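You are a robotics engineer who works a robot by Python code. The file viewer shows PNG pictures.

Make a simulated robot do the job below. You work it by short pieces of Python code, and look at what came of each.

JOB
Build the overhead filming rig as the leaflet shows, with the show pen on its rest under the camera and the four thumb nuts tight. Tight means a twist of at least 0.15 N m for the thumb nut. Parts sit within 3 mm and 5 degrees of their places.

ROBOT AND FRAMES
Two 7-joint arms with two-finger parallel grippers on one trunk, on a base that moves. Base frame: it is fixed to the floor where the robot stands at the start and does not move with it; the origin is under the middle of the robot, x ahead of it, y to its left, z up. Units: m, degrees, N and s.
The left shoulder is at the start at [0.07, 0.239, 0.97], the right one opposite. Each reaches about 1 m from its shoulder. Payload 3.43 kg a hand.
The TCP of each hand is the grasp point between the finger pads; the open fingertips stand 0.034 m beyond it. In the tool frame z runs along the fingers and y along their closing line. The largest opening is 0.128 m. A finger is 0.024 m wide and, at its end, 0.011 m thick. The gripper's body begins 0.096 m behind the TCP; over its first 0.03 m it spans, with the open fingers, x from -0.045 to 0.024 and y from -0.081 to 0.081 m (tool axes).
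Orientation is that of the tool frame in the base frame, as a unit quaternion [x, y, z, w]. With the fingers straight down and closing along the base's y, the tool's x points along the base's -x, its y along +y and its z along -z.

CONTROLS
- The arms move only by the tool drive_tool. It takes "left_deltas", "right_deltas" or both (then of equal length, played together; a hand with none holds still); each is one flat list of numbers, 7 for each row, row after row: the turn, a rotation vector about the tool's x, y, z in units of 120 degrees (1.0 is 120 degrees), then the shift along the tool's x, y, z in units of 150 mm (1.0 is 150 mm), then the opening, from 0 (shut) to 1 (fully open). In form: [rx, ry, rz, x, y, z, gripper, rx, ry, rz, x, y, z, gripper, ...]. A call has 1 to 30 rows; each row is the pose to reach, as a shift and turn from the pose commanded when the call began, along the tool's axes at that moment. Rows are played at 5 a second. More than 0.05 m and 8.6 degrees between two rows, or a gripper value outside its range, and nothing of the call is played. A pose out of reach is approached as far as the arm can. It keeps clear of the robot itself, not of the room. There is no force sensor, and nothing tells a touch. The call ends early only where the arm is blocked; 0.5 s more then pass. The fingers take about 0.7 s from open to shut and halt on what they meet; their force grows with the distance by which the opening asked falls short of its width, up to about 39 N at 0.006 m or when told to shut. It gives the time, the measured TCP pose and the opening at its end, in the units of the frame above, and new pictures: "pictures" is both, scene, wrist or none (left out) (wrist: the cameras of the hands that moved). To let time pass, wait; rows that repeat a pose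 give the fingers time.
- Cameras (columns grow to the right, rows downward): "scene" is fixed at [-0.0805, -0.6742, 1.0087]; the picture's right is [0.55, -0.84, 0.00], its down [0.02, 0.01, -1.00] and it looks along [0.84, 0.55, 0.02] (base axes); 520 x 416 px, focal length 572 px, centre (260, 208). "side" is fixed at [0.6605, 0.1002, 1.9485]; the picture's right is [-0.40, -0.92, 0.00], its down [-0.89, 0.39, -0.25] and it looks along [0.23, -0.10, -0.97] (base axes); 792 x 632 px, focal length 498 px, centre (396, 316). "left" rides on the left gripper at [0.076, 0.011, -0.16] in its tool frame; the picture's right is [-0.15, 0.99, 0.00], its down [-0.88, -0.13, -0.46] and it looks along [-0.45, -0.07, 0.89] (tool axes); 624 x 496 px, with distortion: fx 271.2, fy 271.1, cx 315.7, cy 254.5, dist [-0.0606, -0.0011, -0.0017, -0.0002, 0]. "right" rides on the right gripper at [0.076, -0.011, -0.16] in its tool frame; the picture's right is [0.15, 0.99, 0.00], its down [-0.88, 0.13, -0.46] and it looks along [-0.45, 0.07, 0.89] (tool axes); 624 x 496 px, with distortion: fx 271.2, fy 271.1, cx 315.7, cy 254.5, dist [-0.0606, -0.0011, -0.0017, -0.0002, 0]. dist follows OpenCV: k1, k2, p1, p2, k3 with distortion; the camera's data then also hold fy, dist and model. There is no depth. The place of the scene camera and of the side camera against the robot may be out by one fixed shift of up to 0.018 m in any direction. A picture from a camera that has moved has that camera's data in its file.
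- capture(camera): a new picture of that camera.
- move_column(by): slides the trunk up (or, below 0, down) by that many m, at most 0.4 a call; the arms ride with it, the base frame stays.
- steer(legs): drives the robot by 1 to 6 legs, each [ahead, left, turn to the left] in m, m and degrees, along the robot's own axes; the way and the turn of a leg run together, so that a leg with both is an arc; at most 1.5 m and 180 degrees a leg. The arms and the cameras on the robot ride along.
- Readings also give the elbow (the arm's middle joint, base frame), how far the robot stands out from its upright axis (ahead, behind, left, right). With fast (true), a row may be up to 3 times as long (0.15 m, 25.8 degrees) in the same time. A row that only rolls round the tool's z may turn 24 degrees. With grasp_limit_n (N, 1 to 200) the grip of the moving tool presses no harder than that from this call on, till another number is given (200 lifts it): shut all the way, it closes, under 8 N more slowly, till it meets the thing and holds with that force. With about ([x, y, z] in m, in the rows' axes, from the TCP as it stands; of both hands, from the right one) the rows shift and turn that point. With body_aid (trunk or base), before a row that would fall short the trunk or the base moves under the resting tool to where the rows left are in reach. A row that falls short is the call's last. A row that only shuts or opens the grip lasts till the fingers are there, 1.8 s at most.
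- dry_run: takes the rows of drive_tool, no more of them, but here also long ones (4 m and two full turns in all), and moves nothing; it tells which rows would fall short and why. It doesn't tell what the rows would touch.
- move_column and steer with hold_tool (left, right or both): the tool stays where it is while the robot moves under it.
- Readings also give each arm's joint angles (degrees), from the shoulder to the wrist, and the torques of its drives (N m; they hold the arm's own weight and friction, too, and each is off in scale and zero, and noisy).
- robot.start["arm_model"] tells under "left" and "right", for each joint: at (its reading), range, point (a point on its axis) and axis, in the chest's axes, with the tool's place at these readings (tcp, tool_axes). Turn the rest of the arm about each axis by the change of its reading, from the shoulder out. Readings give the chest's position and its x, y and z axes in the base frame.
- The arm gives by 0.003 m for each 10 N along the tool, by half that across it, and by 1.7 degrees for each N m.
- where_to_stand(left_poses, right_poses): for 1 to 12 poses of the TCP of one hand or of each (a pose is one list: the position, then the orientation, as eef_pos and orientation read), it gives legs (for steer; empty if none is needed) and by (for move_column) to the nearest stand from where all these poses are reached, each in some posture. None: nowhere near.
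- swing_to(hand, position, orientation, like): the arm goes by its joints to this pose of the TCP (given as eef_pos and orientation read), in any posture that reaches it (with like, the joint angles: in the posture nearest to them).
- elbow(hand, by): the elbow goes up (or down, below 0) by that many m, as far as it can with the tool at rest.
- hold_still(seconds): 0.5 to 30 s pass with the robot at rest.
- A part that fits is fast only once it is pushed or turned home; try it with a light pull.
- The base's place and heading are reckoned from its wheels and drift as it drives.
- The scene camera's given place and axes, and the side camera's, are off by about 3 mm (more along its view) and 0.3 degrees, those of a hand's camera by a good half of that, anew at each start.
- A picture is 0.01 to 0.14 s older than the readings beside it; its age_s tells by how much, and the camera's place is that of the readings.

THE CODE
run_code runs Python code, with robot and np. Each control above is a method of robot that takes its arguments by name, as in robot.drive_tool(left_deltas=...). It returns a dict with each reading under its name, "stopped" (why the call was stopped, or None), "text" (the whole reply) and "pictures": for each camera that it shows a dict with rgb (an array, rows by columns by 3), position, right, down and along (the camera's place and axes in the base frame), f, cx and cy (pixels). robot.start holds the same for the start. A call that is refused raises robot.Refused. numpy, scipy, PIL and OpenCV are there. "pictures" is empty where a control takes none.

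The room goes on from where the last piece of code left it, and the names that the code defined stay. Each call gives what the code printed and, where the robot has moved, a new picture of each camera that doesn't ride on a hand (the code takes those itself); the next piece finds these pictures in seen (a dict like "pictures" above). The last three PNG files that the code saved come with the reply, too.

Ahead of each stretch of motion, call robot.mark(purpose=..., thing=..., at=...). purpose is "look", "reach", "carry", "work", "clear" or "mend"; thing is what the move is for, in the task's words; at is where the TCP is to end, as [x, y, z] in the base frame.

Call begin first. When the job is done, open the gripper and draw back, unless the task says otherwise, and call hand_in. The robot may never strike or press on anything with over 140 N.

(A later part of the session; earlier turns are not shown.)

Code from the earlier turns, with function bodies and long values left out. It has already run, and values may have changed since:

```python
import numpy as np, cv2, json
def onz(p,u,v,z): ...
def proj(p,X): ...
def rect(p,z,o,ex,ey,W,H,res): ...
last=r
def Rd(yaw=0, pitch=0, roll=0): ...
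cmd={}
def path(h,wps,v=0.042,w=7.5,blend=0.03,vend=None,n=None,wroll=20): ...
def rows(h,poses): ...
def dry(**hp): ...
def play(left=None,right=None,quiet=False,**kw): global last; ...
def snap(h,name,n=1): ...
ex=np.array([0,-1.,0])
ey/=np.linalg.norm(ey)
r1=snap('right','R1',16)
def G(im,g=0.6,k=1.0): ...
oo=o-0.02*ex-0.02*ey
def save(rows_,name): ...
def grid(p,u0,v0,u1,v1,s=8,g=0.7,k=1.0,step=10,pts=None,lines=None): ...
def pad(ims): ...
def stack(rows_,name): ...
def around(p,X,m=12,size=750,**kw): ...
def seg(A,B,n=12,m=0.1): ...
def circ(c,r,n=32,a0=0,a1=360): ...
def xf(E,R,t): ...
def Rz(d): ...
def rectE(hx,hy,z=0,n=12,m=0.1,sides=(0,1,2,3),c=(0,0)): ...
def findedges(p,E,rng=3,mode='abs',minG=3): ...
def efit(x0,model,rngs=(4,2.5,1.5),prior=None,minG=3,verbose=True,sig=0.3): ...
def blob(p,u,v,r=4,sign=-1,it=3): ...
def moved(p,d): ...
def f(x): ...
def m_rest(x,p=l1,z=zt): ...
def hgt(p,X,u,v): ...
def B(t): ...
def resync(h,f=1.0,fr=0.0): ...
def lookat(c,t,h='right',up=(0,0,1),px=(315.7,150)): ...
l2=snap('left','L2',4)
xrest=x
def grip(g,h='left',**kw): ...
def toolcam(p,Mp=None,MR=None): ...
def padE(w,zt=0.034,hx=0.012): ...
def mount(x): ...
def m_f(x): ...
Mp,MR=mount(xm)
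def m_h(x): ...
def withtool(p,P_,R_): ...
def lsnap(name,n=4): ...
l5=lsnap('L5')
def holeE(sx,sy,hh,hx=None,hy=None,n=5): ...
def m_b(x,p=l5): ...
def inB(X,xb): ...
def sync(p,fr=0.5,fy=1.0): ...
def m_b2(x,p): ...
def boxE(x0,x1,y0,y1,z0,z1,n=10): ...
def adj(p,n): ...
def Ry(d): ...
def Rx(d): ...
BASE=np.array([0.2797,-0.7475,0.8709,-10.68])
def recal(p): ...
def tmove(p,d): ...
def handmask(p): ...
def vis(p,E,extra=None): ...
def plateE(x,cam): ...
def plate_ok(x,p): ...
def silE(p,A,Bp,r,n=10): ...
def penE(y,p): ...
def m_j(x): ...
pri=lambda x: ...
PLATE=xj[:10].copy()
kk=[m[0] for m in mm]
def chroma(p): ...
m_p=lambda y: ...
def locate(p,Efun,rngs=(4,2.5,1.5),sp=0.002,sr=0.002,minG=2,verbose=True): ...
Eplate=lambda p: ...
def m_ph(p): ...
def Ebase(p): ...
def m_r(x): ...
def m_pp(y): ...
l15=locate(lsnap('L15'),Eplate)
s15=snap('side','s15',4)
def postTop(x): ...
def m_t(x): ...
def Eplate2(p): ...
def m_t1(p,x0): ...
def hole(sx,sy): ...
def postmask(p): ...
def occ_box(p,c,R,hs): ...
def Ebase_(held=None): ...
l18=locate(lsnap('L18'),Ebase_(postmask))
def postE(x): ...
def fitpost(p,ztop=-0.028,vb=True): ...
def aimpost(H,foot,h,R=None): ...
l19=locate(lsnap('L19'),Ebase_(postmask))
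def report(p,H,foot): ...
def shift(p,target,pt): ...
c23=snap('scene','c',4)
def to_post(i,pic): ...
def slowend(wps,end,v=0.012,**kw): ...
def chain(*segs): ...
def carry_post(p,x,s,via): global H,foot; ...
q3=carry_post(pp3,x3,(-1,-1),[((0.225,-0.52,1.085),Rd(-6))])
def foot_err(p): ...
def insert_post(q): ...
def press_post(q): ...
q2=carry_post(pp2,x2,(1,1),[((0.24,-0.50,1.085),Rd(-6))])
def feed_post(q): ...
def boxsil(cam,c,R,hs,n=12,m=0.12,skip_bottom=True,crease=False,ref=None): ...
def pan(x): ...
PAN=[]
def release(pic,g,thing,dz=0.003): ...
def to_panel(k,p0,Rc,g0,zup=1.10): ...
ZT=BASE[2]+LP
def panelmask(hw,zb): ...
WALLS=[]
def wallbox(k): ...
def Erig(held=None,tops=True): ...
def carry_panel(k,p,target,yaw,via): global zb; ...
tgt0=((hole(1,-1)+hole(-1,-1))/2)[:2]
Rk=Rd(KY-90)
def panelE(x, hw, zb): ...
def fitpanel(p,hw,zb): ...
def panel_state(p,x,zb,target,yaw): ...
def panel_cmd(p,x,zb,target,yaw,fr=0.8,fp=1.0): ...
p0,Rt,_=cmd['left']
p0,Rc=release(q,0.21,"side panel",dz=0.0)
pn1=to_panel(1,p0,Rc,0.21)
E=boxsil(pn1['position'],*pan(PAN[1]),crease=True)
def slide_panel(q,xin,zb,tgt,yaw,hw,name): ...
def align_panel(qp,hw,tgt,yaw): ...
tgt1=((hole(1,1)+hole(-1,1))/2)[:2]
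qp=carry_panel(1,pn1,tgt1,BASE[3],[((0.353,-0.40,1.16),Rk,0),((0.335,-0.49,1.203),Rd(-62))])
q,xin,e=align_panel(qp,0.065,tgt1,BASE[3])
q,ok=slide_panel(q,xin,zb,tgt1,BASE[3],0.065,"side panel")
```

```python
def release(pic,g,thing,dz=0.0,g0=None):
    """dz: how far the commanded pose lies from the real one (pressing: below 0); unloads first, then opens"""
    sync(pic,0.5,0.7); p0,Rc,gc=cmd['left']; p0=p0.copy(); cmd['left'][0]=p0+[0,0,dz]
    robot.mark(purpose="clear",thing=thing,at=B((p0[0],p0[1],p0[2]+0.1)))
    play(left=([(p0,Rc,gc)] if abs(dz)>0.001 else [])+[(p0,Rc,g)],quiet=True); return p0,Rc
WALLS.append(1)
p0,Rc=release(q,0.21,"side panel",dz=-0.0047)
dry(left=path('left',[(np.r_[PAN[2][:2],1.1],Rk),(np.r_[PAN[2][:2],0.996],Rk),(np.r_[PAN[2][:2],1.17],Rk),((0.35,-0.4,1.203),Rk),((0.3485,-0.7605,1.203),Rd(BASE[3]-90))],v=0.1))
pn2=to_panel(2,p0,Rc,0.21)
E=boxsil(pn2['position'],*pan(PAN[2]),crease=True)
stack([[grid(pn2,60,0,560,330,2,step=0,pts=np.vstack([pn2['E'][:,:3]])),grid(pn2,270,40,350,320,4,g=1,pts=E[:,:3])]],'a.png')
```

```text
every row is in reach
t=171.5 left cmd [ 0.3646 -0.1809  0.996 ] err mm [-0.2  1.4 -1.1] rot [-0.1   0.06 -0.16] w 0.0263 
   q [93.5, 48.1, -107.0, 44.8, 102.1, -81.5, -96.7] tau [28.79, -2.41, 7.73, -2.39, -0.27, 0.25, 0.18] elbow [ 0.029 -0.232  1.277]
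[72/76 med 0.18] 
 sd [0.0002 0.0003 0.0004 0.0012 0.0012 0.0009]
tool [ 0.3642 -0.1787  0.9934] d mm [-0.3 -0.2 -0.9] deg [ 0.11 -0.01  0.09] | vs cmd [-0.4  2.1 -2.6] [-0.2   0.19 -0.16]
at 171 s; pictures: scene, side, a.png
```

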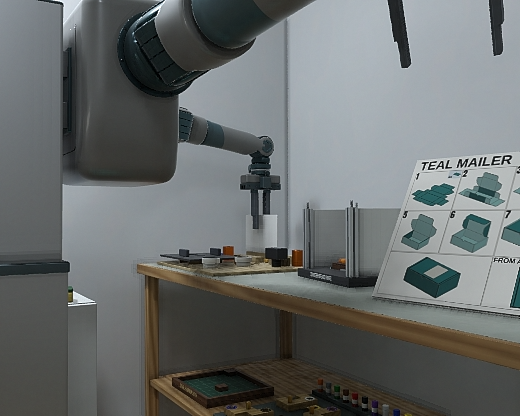

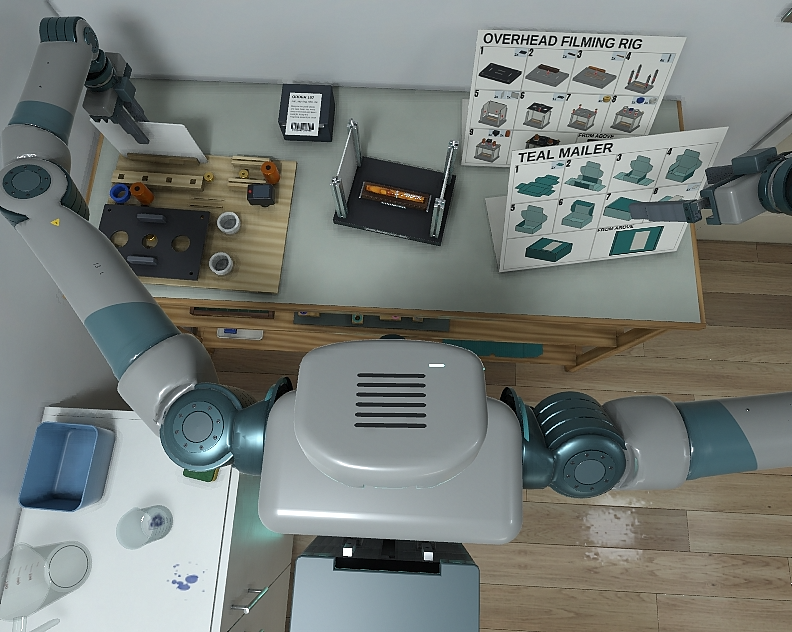

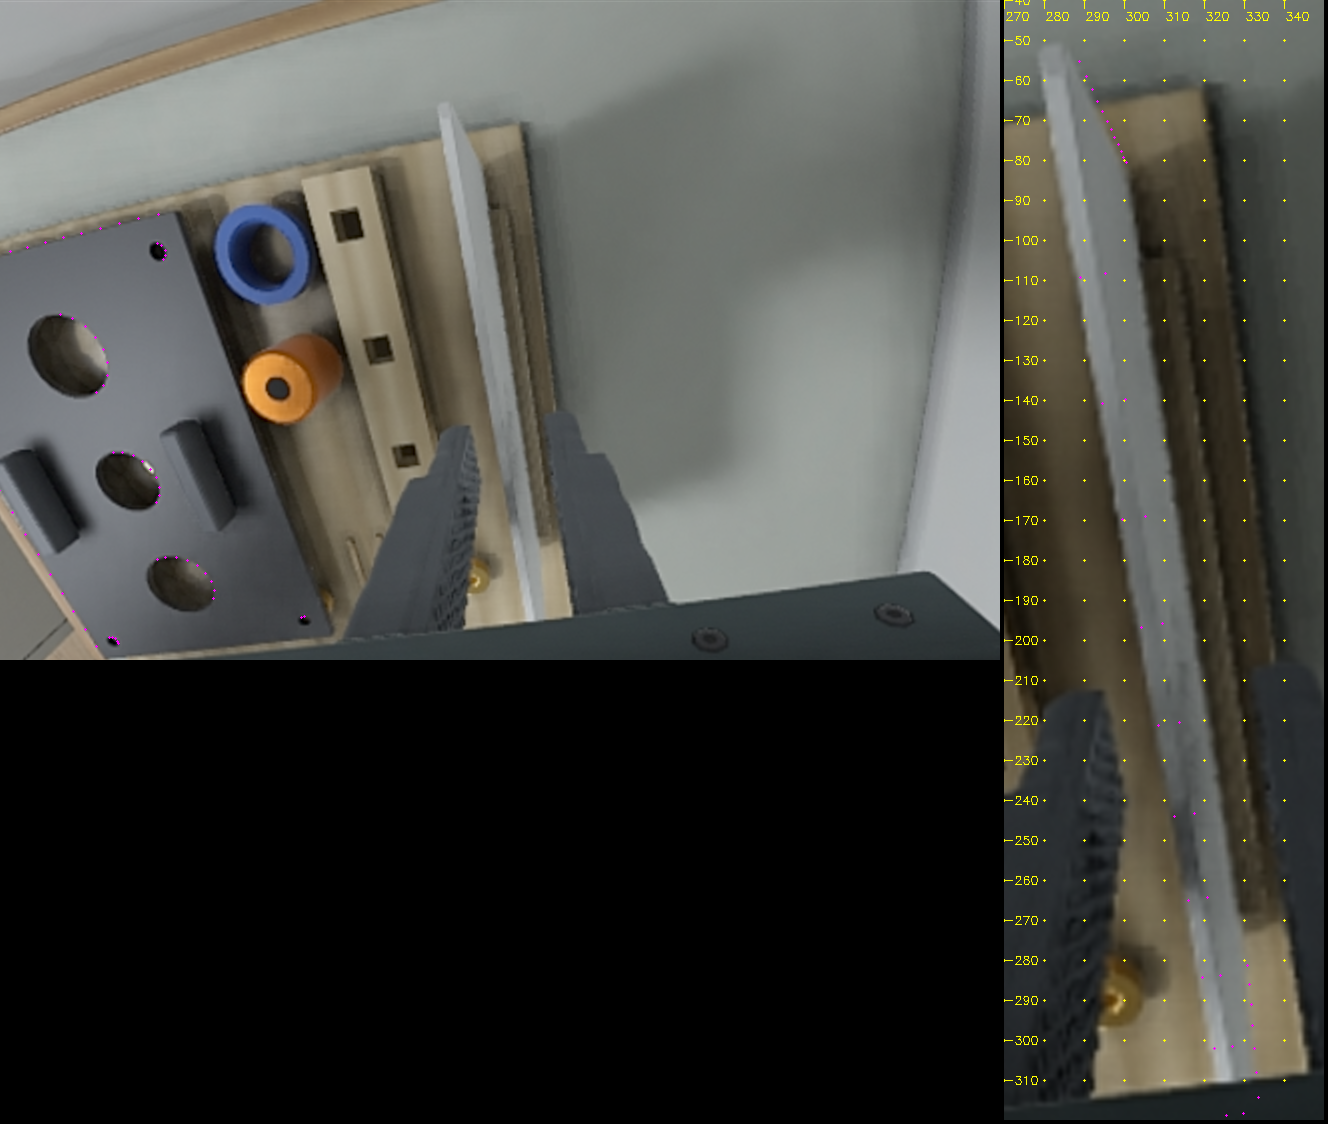

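```python
def panelE(x,hw,zb):
    t=0.0015; zt=zb-0.147
    E=[seg((hw-0.008,-t,zt),(0.02,-t,zt),14,0),seg((hw-0.008,t,zb),(-0.01,t,zb),16,0),seg((hw,t,zt+0.01),(hw,t,zb-0.01),10,0)]
    if hw<0.07: E.append(seg((hw,-t,zt+0.01),(hw,-t,zt+0.08),8,0))
    return xf(np.vstack(E),Rz(x[2])@Rx(x[3])@Ry(x[4]),np.array([x[0],x[1],0]))
tgt2=((hole(1,1)+hole(1,-1))/2)[:2]
qp=carry_panel(2,pn2,tgt2,BASE[3]-90,[((0.3646,-0.19,1.08),Rk,0),((0.355,-0.43,1.205),Rd(-96))])
xin=fitpanel(qp,0.105,zb); e,rv=panel_state(qp,xin,zb,tgt2,BASE[3]-90)
stack([[grid(qp,0,0,460,330,2,step=0,pts=qp['E'][:,:3]),grid(toolcam(qp,Mp,MR),270,40,325,110,10,g=.8,pts=panelE(xin,.105,zb)[:,:3])]],'a.png')
```

```text
w 0.0024 zb 0.1353610131965357
t=178.7 left cmd [ 0.3485 -0.7605  1.1653] err mm [-0.8 -1.1  0.8] rot [ 0.02 -0.16  0.11] w 0.0024 
   q [108.9, 9.0, -102.1, 66.5, 110.2, -89.2, -44.9] tau [34.26, 1.43, 10.72, -4.05, -0.14, 0.03, 0.18] elbow [ 0.126 -0.497  1.399]
[137/139 med 0.20] 
 sd [0.0002 0.0003 0.0002 0.0012 0.0007 0.0006]
tool [ 0.3493 -0.7616  1.1676] d mm [ 1.5 -0.2  1.8] deg [ 0.12  0.01 -0.04] | vs cmd [ 0.8 -1.2  2.3] [ 0.12 -0.16  0.15]
[38/38 med 0.12] 
 sd [0.0004 0.0001 0.0849 0.0387 0.2342]
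panel in hand [-0.0005 -0.0001 -0.0009 -0.0438 -0.1086]
bottom-slot mm (rig axes) [ 1.35 -1.36 11.3 ] turn [ 0.   -0.18  0.15]
at 179 s; pictures: scene, side, a.png
```

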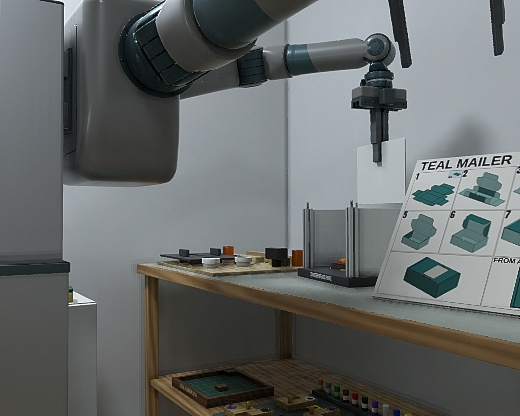

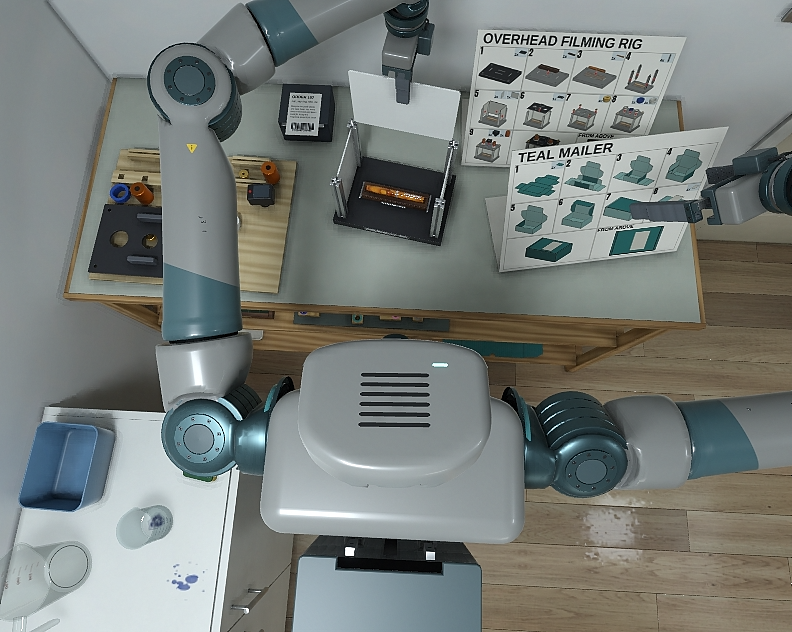

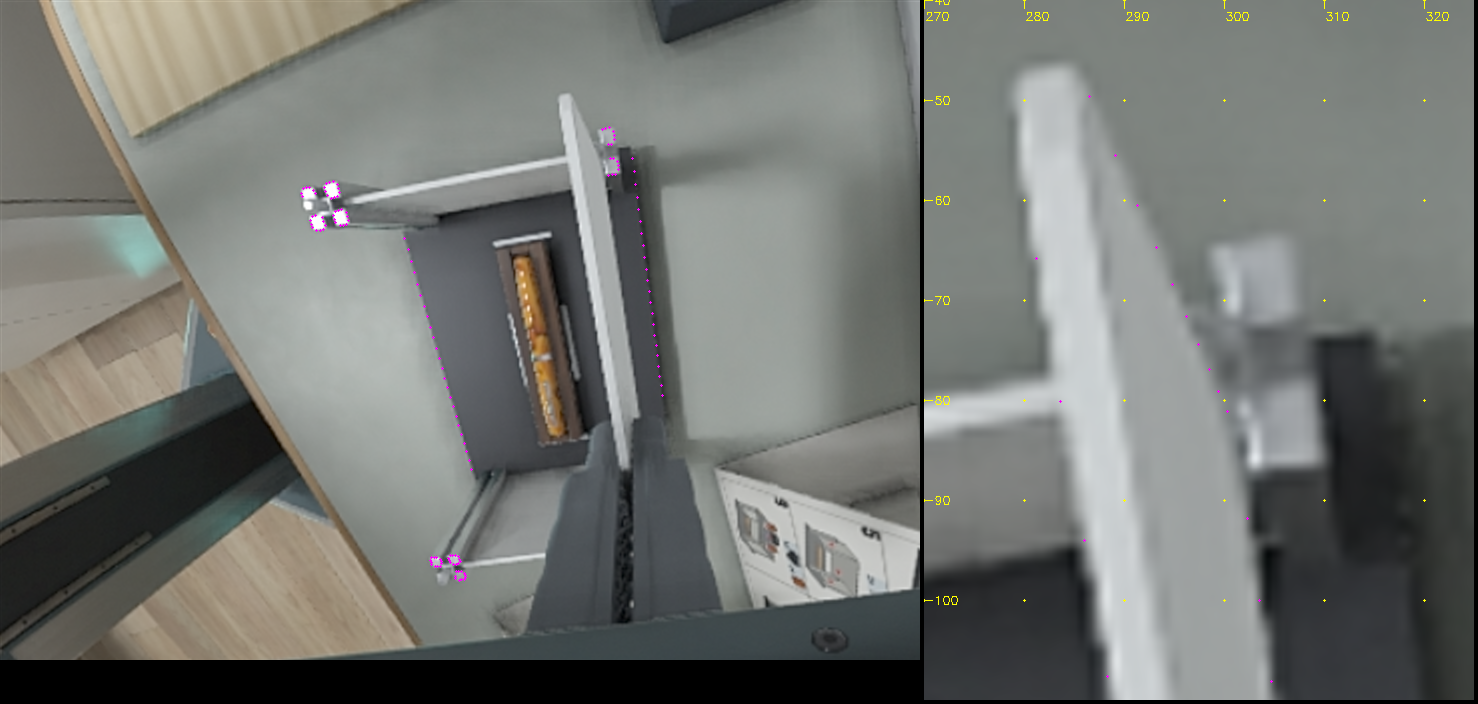

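```python
print('corner',onz(toolcam(qp,Mp,MR),282.5,46.9,zb-0.147+0.005))
q,xin,e=align_panel(qp,0.105,tgt2,BASE[3]-90)
if np.hypot(*e[:2])<0.002:
    q,ok=slide_panel(q,xin,zb,tgt2,BASE[3]-90,0.105,"back panel");print(ok)
stack([[grid(q,0,0,460,330,2,step=0,pts=q['E'][:,:3])]],'a.png')
```

```text
corner [ 0.1048  0.0001 -0.0066]
[38/38 med 0.12] 
 sd [0.0004 0.0001 0.0849 0.0387 0.2342]
panel in hand [-0.0005 -0.0001 -0.0009 -0.0438 -0.1086]
bottom-slot mm (rig axes) [ 1.35 -1.36 11.3 ] turn [ 0.   -0.18  0.15]
[141/142 med 0.20] 
 sd [0.0002 0.0002 0.0002 0.0012 0.0007 0.0006]
tool [ 0.3483 -0.7604  1.1595] d mm [ 1.  -0.7  0.6] deg [ 0.06 -0.01  0.02] | vs cmd [ 0.5 -1.3  2.5] [ 0.11 -0.29  0.21]
bottom-slot mm (rig axes) [ 0.15 -0.32  3.25] turn [-0.01 -0.17  0.09]
bottom-slot mm (rig axes) [ 0.15 -0.32  3.25] turn [-0.01 -0.17  0.09]
tool [ 0.3484 -0.7603  1.1446] d mm [ 0.6 -0.   1.4] deg [ 0.05  0.07 -0.04] | vs cmd [ 0.4 -1.6  1.9] [ 0.09 -0.4   0.25]
bottom-slot mm (rig axes) [  0.33  -0.3  -11.62] turn [-0.03 -0.2   0.09]
t=182.8 left cmd [ 0.3478 -0.7586  1.0643] err mm [ 0.5 -1.3  1.5] rot [ 0.02 -0.39  0.28] w 0.0024 
   q [102.1, 10.0, -105.5, 70.7, 105.4, -81.4, -42.4] tau [33.5, -0.04, 10.73, -3.61, -0.18, 0.13, 0.21] elbow [ 0.137 -0.489  1.346]
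tool [ 0.3497 -0.7593  1.0661] d mm [ 1.2 -0.7  1.3] deg [ 0.    0.13 -0.04] | vs cmd [ 1.8 -0.8  1.8] [-0.01 -0.29  0.25]
bottom-slot mm (rig axes) [  1.11   0.61 -90.13] turn [-0.12 -0.08  0.08]
t=184.6 left cmd [ 0.3471 -0.7588  1.0005] err mm [ 0.5 -1.   5.9] rot [-0.   -0.23  0.28] w 0.0024 
   q [97.4, 9.6, -107.3, 70.4, 102.3, -77.3, -42.0] tau [28.18, -1.6, 7.38, -2.69, -0.12, 0.25, 0.1] elbow [ 0.144 -0.492  1.309]
tool [ 0.3479 -0.7592  1.005 ] d mm [-0.1 -0.4 -1. ] deg [ 0.18  0.03 -0.  ] | vs cmd [ 0.8 -0.4  4.5] [ 0.12 -0.23  0.22]
bottom-slot mm (rig axes) [  -0.8     0.68 -151.26] turn [ 0.01 -0.02  0.06]
True
at 185 s; pictures: scene, side, a.png
```

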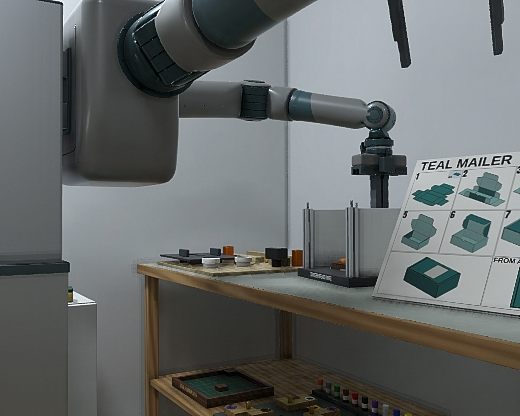

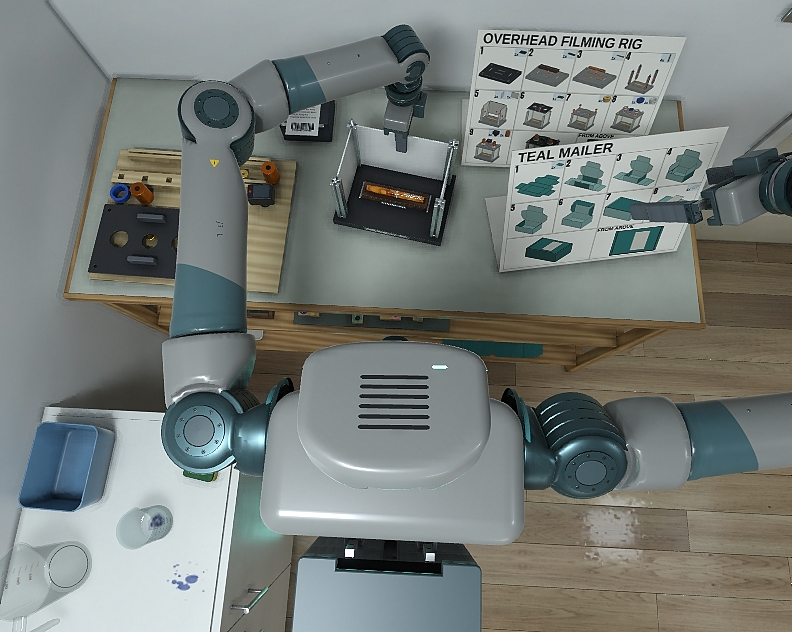

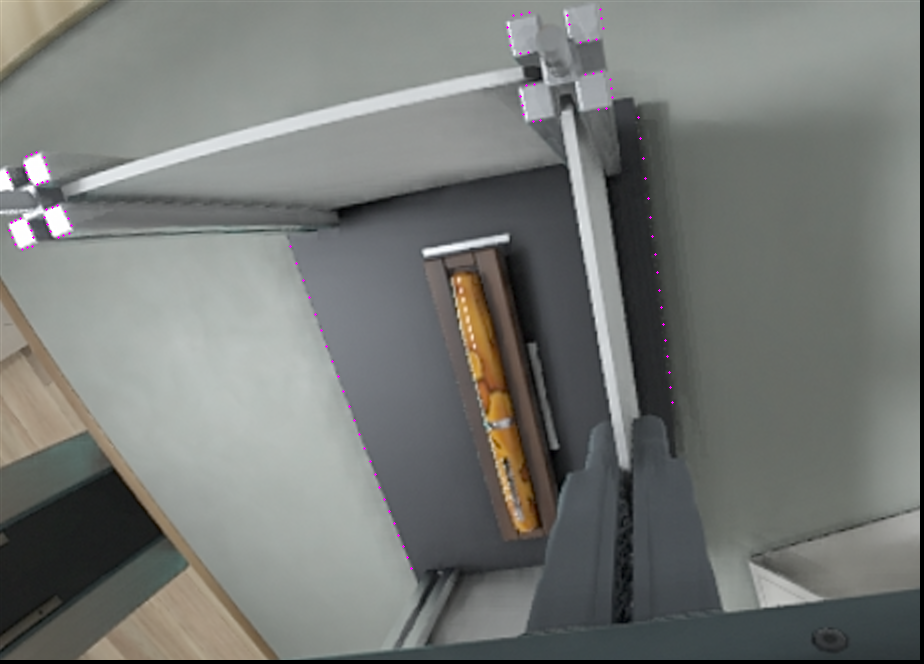

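```python
WALLS.append(2); qb=q
vs=[l18,l19,q3,q2,qb,qp]
def restE(x): return xf(rectE(0.018,0.078,0,14),Rz(BASE[3]+x[2]),BASE[:3]+Rz(BASE[3])@[x[0],x[1],x[3]])
def rok(p):
    E=restE([0,0,0,0.016]); nrm=np.cross(E[:,3:],[0,0,1]); return vis(p,E)&(((p['position']-E[:,:3])*nrm).sum(1)<0.01)
oks=[rok(p) for p in vs]
xr=efit([-0.0005,0.0005,0,0.016],lambda x:[(p,restE(x)[o]) for p,o in zip(vs,oks)],rngs=(2,1.5));print('rest',xr)
vc=[chroma(p) for p in vs]
def pE(y,p):
    u=Rz(BASE[3]+y[1])@Rx(y[3])@[0,1,0]; c=BASE[:3]+Rz(BASE[3])@[y[0],0,y[2]]
    return np.vstack([silE(p,c+0.008*u,c+0.035*u,y[4]),silE(p,c-0.045*u,c-0.012*u,y[4])])
oks2=[vis(p,pE([0,0,0.02,0,0.007],p)) for p in vc]
yy=efit([-0.0005,0,0.02,0,0.0072],lambda y:[(p,pE(y,p)[o]) for p,o in zip(vc,oks2)],rngs=(2.5,1.5));print('pen',yy)
print('pen ends',inB(onz(l18,347,110.5,BASE[2]+yy[2]),BASE),inB(onz(l18,488.5,92,BASE[2]+yy[2]),BASE))
def hbox(x,s): return PLATE[:3]+Rz(PLATE[3])@[s*x[0],0,x[3]/2],Rz(PLATE[3]),np.array([x[1],x[2],x[3]/2])
xh0=np.array([0.052,0.006,0.03,0.018]); hv=[kk[0],kk[1],kk[4],l15,pn2]
Es=[np.vstack([boxsil(p['position'],*hbox(xh0,s),skip_bottom=False,m=0.25) for s in(-1,1)]) for p in hv]; oks3=[vis(p,E) for p,E in zip(hv,Es)]
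mdl=lambda x:[(p,np.vstack([boxsil(p['position'],*hbox(x,s),skip_bottom=False,m=0.25,ref=hbox(xh0,s)) for s in(-1,1)])[o]) for p,o in zip(hv,oks3)]
xhb=efit(xh0,mdl,rngs=(3,2,1.5),minG=2);print('bars',xhb)
mm=mdl(xhb)
stack([[grid(l18,320,60,510,140,5,pts=np.vstack([pE(yy,l18)[:,:3],restE(xr)[:,:3]]),step=0)],[around(m[0],m[1][:,:3],size=600,step=0,g=.5) for m in mm[1:4]]],'a.png')
```

```text
[41/42 med 0.16] [40/42 med 0.15] [25/25 med 0.11] [39/42 med 0.14] [19/29 med 0.17] [19/33 med 0.54] 
 sd [0.     0.0001 0.0447 0.0001]
rest [-0.0013 -0.0006  0.0646  0.0159]
[40/40 med 0.18] [40/40 med 0.20] [29/39 med 0.51] [40/40 med 0.12] [23/40 med 0.49] [32/40 med 0.38] 
 sd [0.     0.0543 0.0002 0.4107 0.    ]
pen [-0.001  -0.5687  0.021   0.9044  0.0088]
pen ends [-0.0015 -0.0703  0.021 ] [-0.001   0.0703  0.021 ]
[126/144 med 0.32] [133/144 med 0.47] [115/129 med 0.56] [72/72 med 0.38] [120/144 med 0.35] 
 sd [0.     0.     0.     0.0001]
bars [0.0522 0.0054 0.0293 0.0219]
at 185 s; pictures: a.png
```

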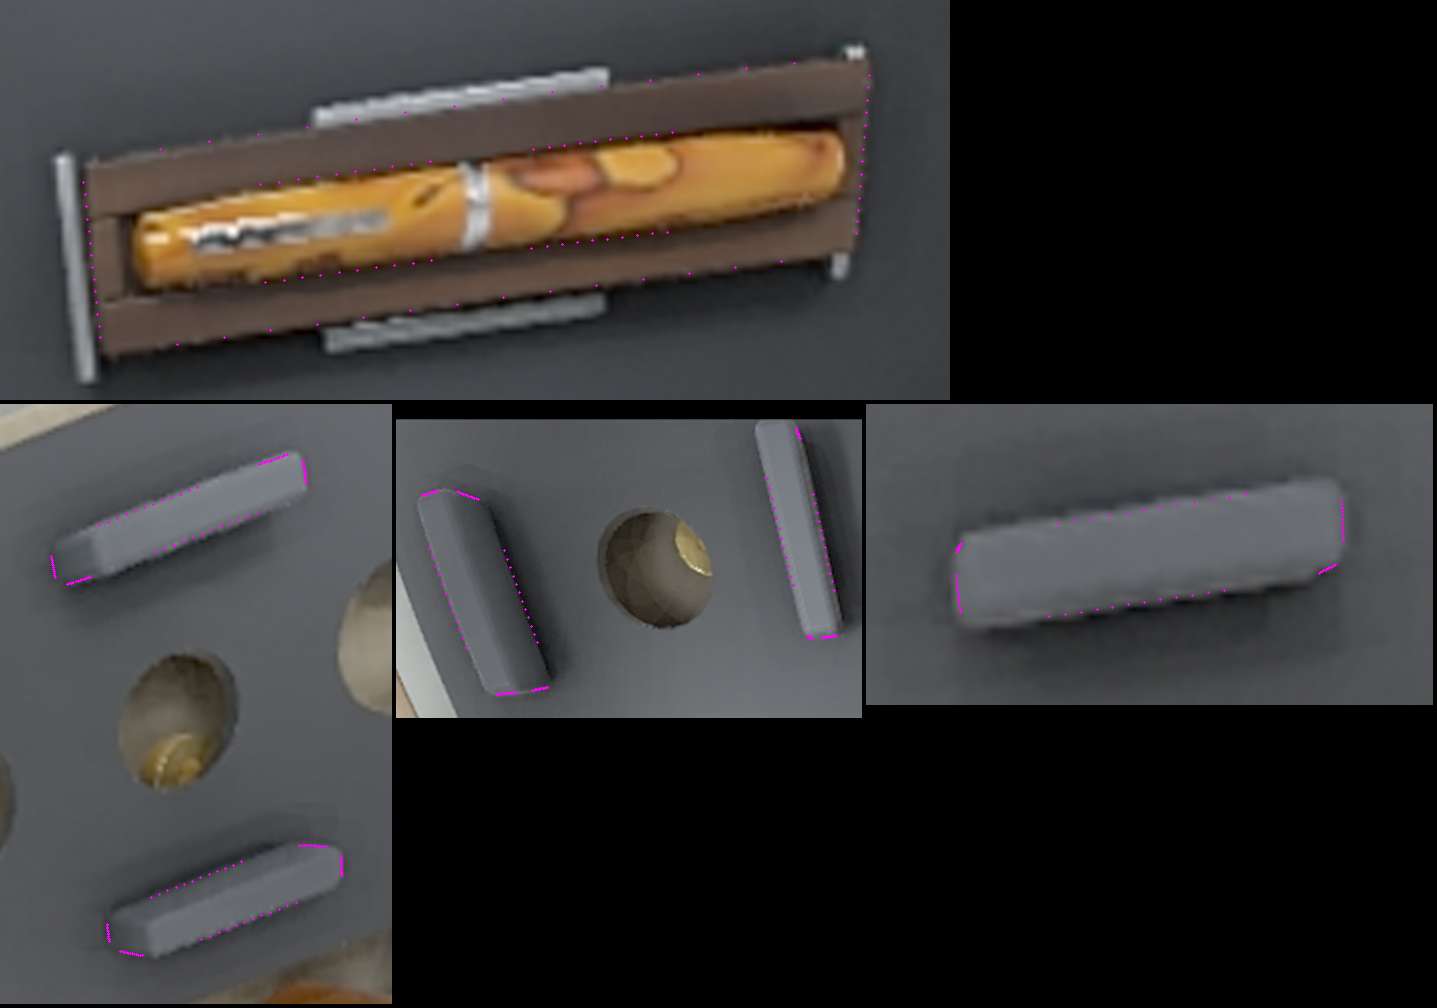

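```python
def onr(x,y,z): return np.array([xrest[0],xrest[1],0.873])+Rz(xrest[2])@[x,y,z]
for n,X in dict(outer=(0.0787,0,0),inner_top=(0.0727,0,0),d2=(0.0727,0,-.002),d4=(0.0727,0,-.004),d6=(0.0727,0,-.006)).items(): print(n,proj(l2,onr(*X)))
print([ (v,int(l2['f32'][v,303:307].mean())) for v in range(242,258)])
q5=toolcam(l5,Mp,MR)
for d in(0,.002,.004,.006): print(d,proj(q5,(-0.0014-0.072,0,0.0245+d)))
print([ (v,int(l5['f32'][v,326:331].mean())) for v in range(300,314)])
rl=rect({**r1,'rgb':r1['f32']},None,oo+ex*0.165+ey*0.255,ex,ey,900,500,0.00007)
stack([[grid(l5,295,280,360,318,12,g=.55),grid(s15,355,172,435,215,9,g=.6)],[G(rl,0.55,1.6),grid(c23,325,250,385,280,11,g=.6)]],'a.png')
```

```text
outer [306.2202 254.6739]
inner_top [305.2881 248.852 ]
d2 [305.3653 247.9012]
d4 [305.4413 246.964 ]
d6 [305.5164 246.0399]
[(242, 38), (243, 36), (244, 34), (245, 33), (246, 33), (247, 31), (248, 35), (249, 52), (250, 71), (251, 58), (252, 57), (253, 56), (254, 58), (255, 67), (256, 79), (257, 78)]
0 [328.2252 308.6056]
0.002 [328.1316 307.1322]
0.004 [328.0393 305.6805]
0.006 [327.9484 304.2502]
[(300, 41), (301, 41), (302, 40), (303, 37), (304, 35), (305, 35), (306, 35), (307, 30), (308, 18), (309, 11), (310, 37), (311, 37), (312, 36), (313, 36)]
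at 185 s; pictures: a.png
```

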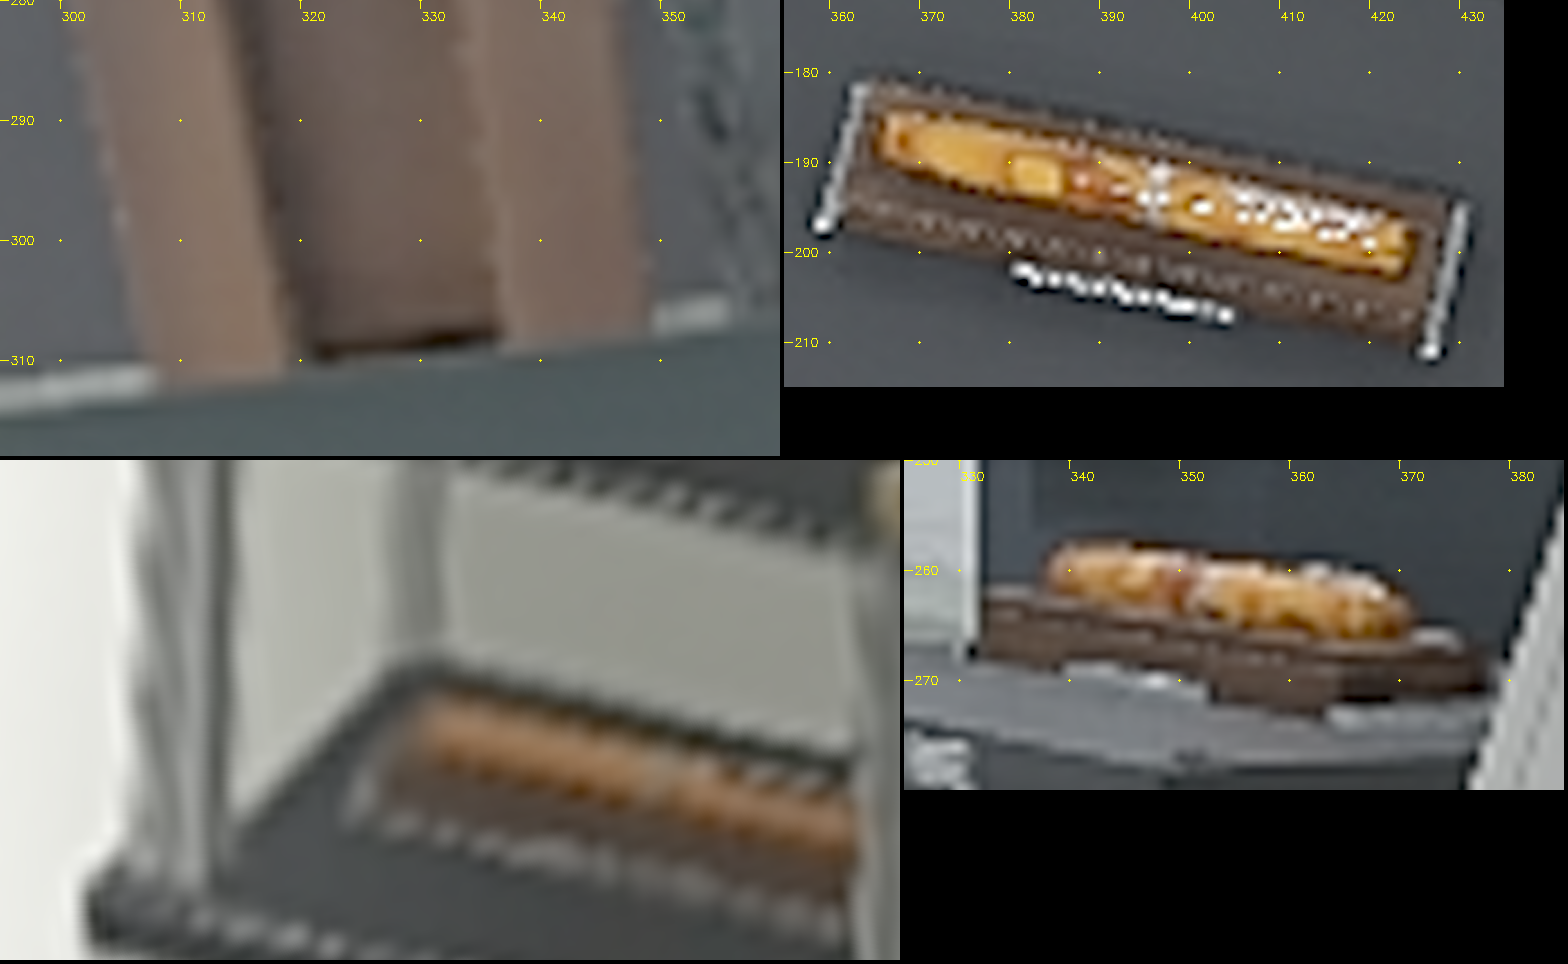

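```python
p0,Rc=release(qb,0.21,"back panel",dz=-0.004)
Rk=Rd(PLATE[3]-90); ZPL=PLATE[2]+0.038
robot.mark(purpose="reach",thing="top plate",at=B(np.r_[PLATE[:2],ZPL]))
pl=chain(([((p0[0],p0[1],1.108),Rc,0.21),((0.25,-0.52,1.10),Rd(-97),0.6),(np.r_[PLATE[:2]+[0,-0.02],1.03],Rk,1.0),(np.r_[PLATE[:2],0.98],Rk,1.0)],dict(blend=0.022)),([(np.r_[PLATE[:2],0.952],Rk,1.0)],dict(v=0.014)))
dry(left=pl); play(left=pl)
t1=locate(lsnap('T1'),Eplate)
stack([[grid(t1,0,0,624,330,2.5,step=0,pts=t1['E'][:,:3])]],'a.png')
```

```text
every row is in reach
t=191.3 left cmd [ 0.1394 -0.1872  0.952 ] err mm [ 1.5 -1.5  0.7] rot [ 0.1  -0.06 -0.03] w 0.1282 
   q [100.2, 81.0, -114.0, 100.0, 88.9, -75.9, -73.2] tau [15.07, -8.25, 11.46, -0.08, -0.26, 0.19, 0.21] elbow [-0.18  -0.113  1.27 ]
[66/66 med 0.19] 
 sd [0.0002 0.0001 0.0001 0.0015 0.0017 0.0006]
tool [ 0.1399 -0.1879  0.952 ] d mm [-0.4  1.  -0.4] deg [ 0.02 -0.01 -0.01] | vs cmd [ 0.5 -0.6  0. ] [ 0.1   0.01 -0.11]
at 191 s; pictures: scene, side, a.png
```

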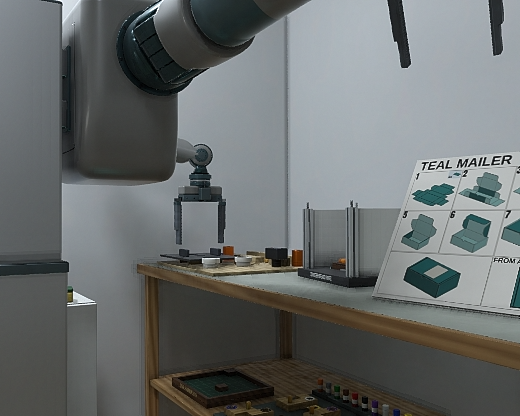

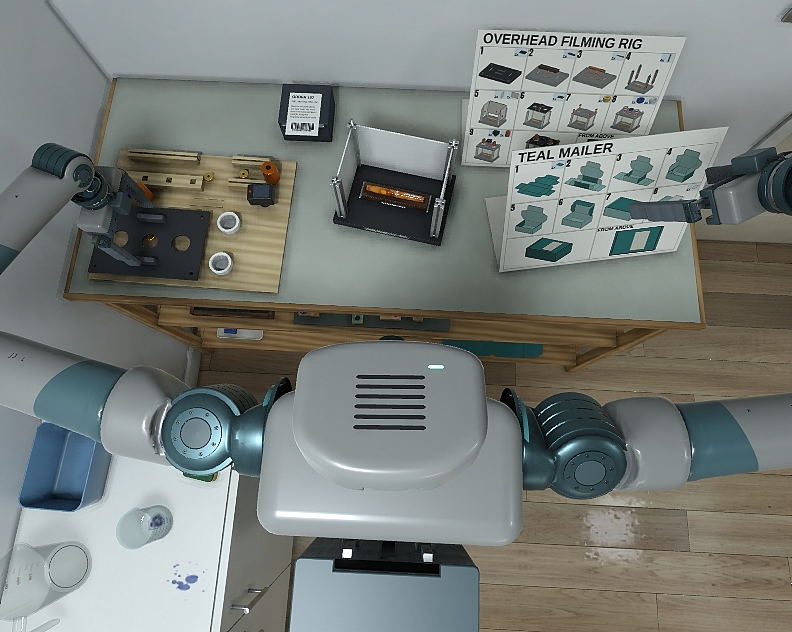

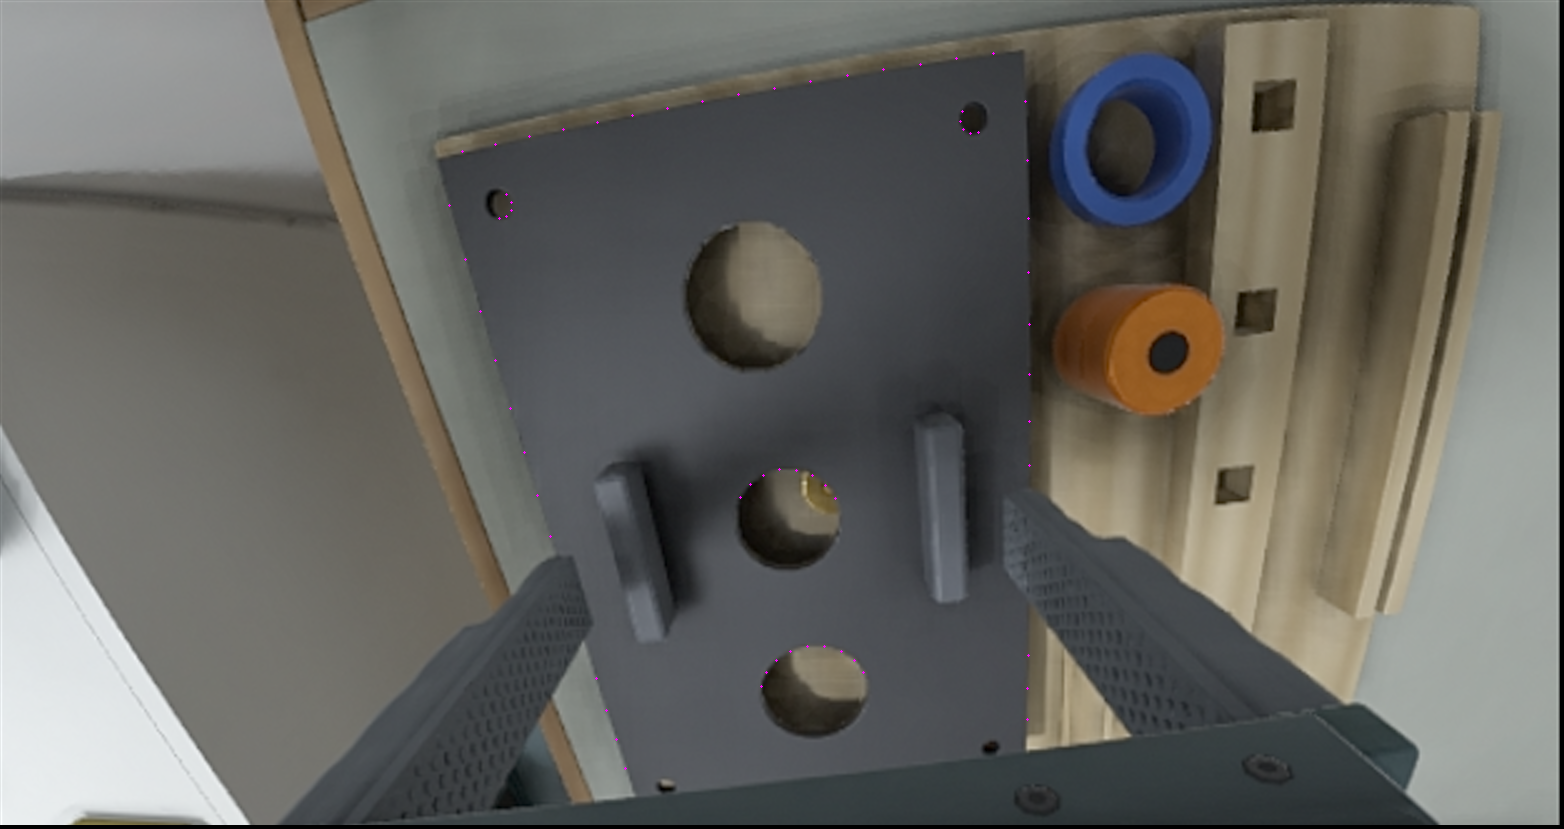

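```python
sync(t1,0.6,0.8)
Pg=np.r_[PLATE[:2],ZPL]
play(left=path('left',[(Pg,Rk,1.0)],v=0.012)+[(Pg,Rk,0)])
t2=locate(lsnap('T2'),Eplate)
def plate_in_hand(p,x0):
    q=toolcam(p,Mp,MR)
    def pe(x):
        y=PLATE.copy(); y[:4]=0; E=plateE(y,None)
        return xf(E,Rz(x[3])@Rx(x[4])@Ry(x[5])@np.array([[0,1,0],[1,0,0],[0,0,-1.]]),np.array(x[:3]))
    E=pe(x0); ok=vis(q,E); nrm=np.cross(E[:,3:],[0,0,-1]); fac=((Mp-E[:,:3])*nrm).sum(1); ok[:64]&=fac[:64]<0; ok[64:]&=fac[64:]>0
    x=efit(x0,lambda x:[(q,pe(x)[ok])],rngs=(2.5,1.5),prior=lambda x:[x[4]/1,x[5]/1]); print('plate in hand mm',(x[:3]*1000).round(2),'deg',x[3:].round(2)); return x,pe(x)[ok]
xpl,E=plate_in_hand(t2,np.array([0,0,0.038,0,0,0]))
assert 0.108<last['left_grip_width']<0.12
sync(t2,0.5,0.7); p0,Rc,_=cmd['left']; Rt=Rd(BASE[3]-90); ZTIP=ZT+0.017
robot.mark(purpose="carry",thing="top plate",at=B(np.r_[BASE[:2],ZT+0.006+xpl[2]]))
zh=ZTIP+0.006+xpl[2]
pl=chain(([(p0+[0,0,0.025],Rc,0)],dict(v=0.012)),([(p0+[0,-0.005,0.09],Rc,0),((0.205,-0.43,zh+0.035),Rd(-96)),(np.r_[BASE[:2]+[-0.001,0.0015],zh+0.035],Rt),(np.r_[BASE[:2]+[-0.001,0.0015],zh+0.02],Rt)],dict(v=0.034,blend=0.018)),([(np.r_[BASE[:2]+[-0.001,0.0015],zh+0.006],Rt)],dict(v=0.008)))
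dry(left=pl);play(left=pl)
t3=lsnap('T3',6); xpl,E=plate_in_hand(t3,xpl)
s3=snap('side','s3',4);c3=snap('scene','c3',4)
stack([[grid(t3,100,0,500,330,3.5,step=0,g=.55)],[grid(c3,290,185,420,225,10)]],'a.png')
```

```text
t=193.6 left cmd [ 0.1394 -0.1872  0.9178] err mm [-0.3  1.   0.7] rot [-0.06 -0.1  -0.28] w 0.1155 
   q [101.2, 79.8, -120.5, 98.8, 88.9, -70.1, -73.5] tau [14.85, -7.76, 11.75, -1.22, 0.1, 0.1, 0.05] elbow [-0.175 -0.113  1.268]
[58/58 med 0.20] 
 sd [0.0001 0.0001 0.0001 0.0015 0.0015 0.0006]
tool [ 0.1393 -0.1864  0.917 ] d mm [-0.7  0.  -0.8] deg [-0.01  0.07  0.07] | vs cmd [-0.1  0.9 -0.8] [-0.19 -0.18 -0.11]
[56/58 med 0.20] 
 sd [0.0001 0.0001 0.0002 0.0349 0.1341 0.1322]
plate in hand mm [-0.77 -0.03 37.19] deg [-0.08  0.03  0.22]
every row is in reach
t=200.6 left cmd [ 0.2787 -0.746   1.0871] err mm [ 0.7 -1.2  1. ] rot [ 0.16  0.02 -0.04] w 0.1155 
   q [106.2, 16.1, -105.2, 88.2, 105.9, -80.3, -31.5] tau [32.23, 0.43, 12.72, -4.16, -0.13, 0.08, 0.12] elbow [ 0.127 -0.445  1.372]
[57/59 med 0.18] 
 sd [0.0001 0.0001 0.0001 0.0331 0.1298 0.1167]
plate in hand mm [-0.75 -0.04 37.36] deg [-0.05  0.22  0.26]
at 201 s; pictures: scene, side, a.png
```

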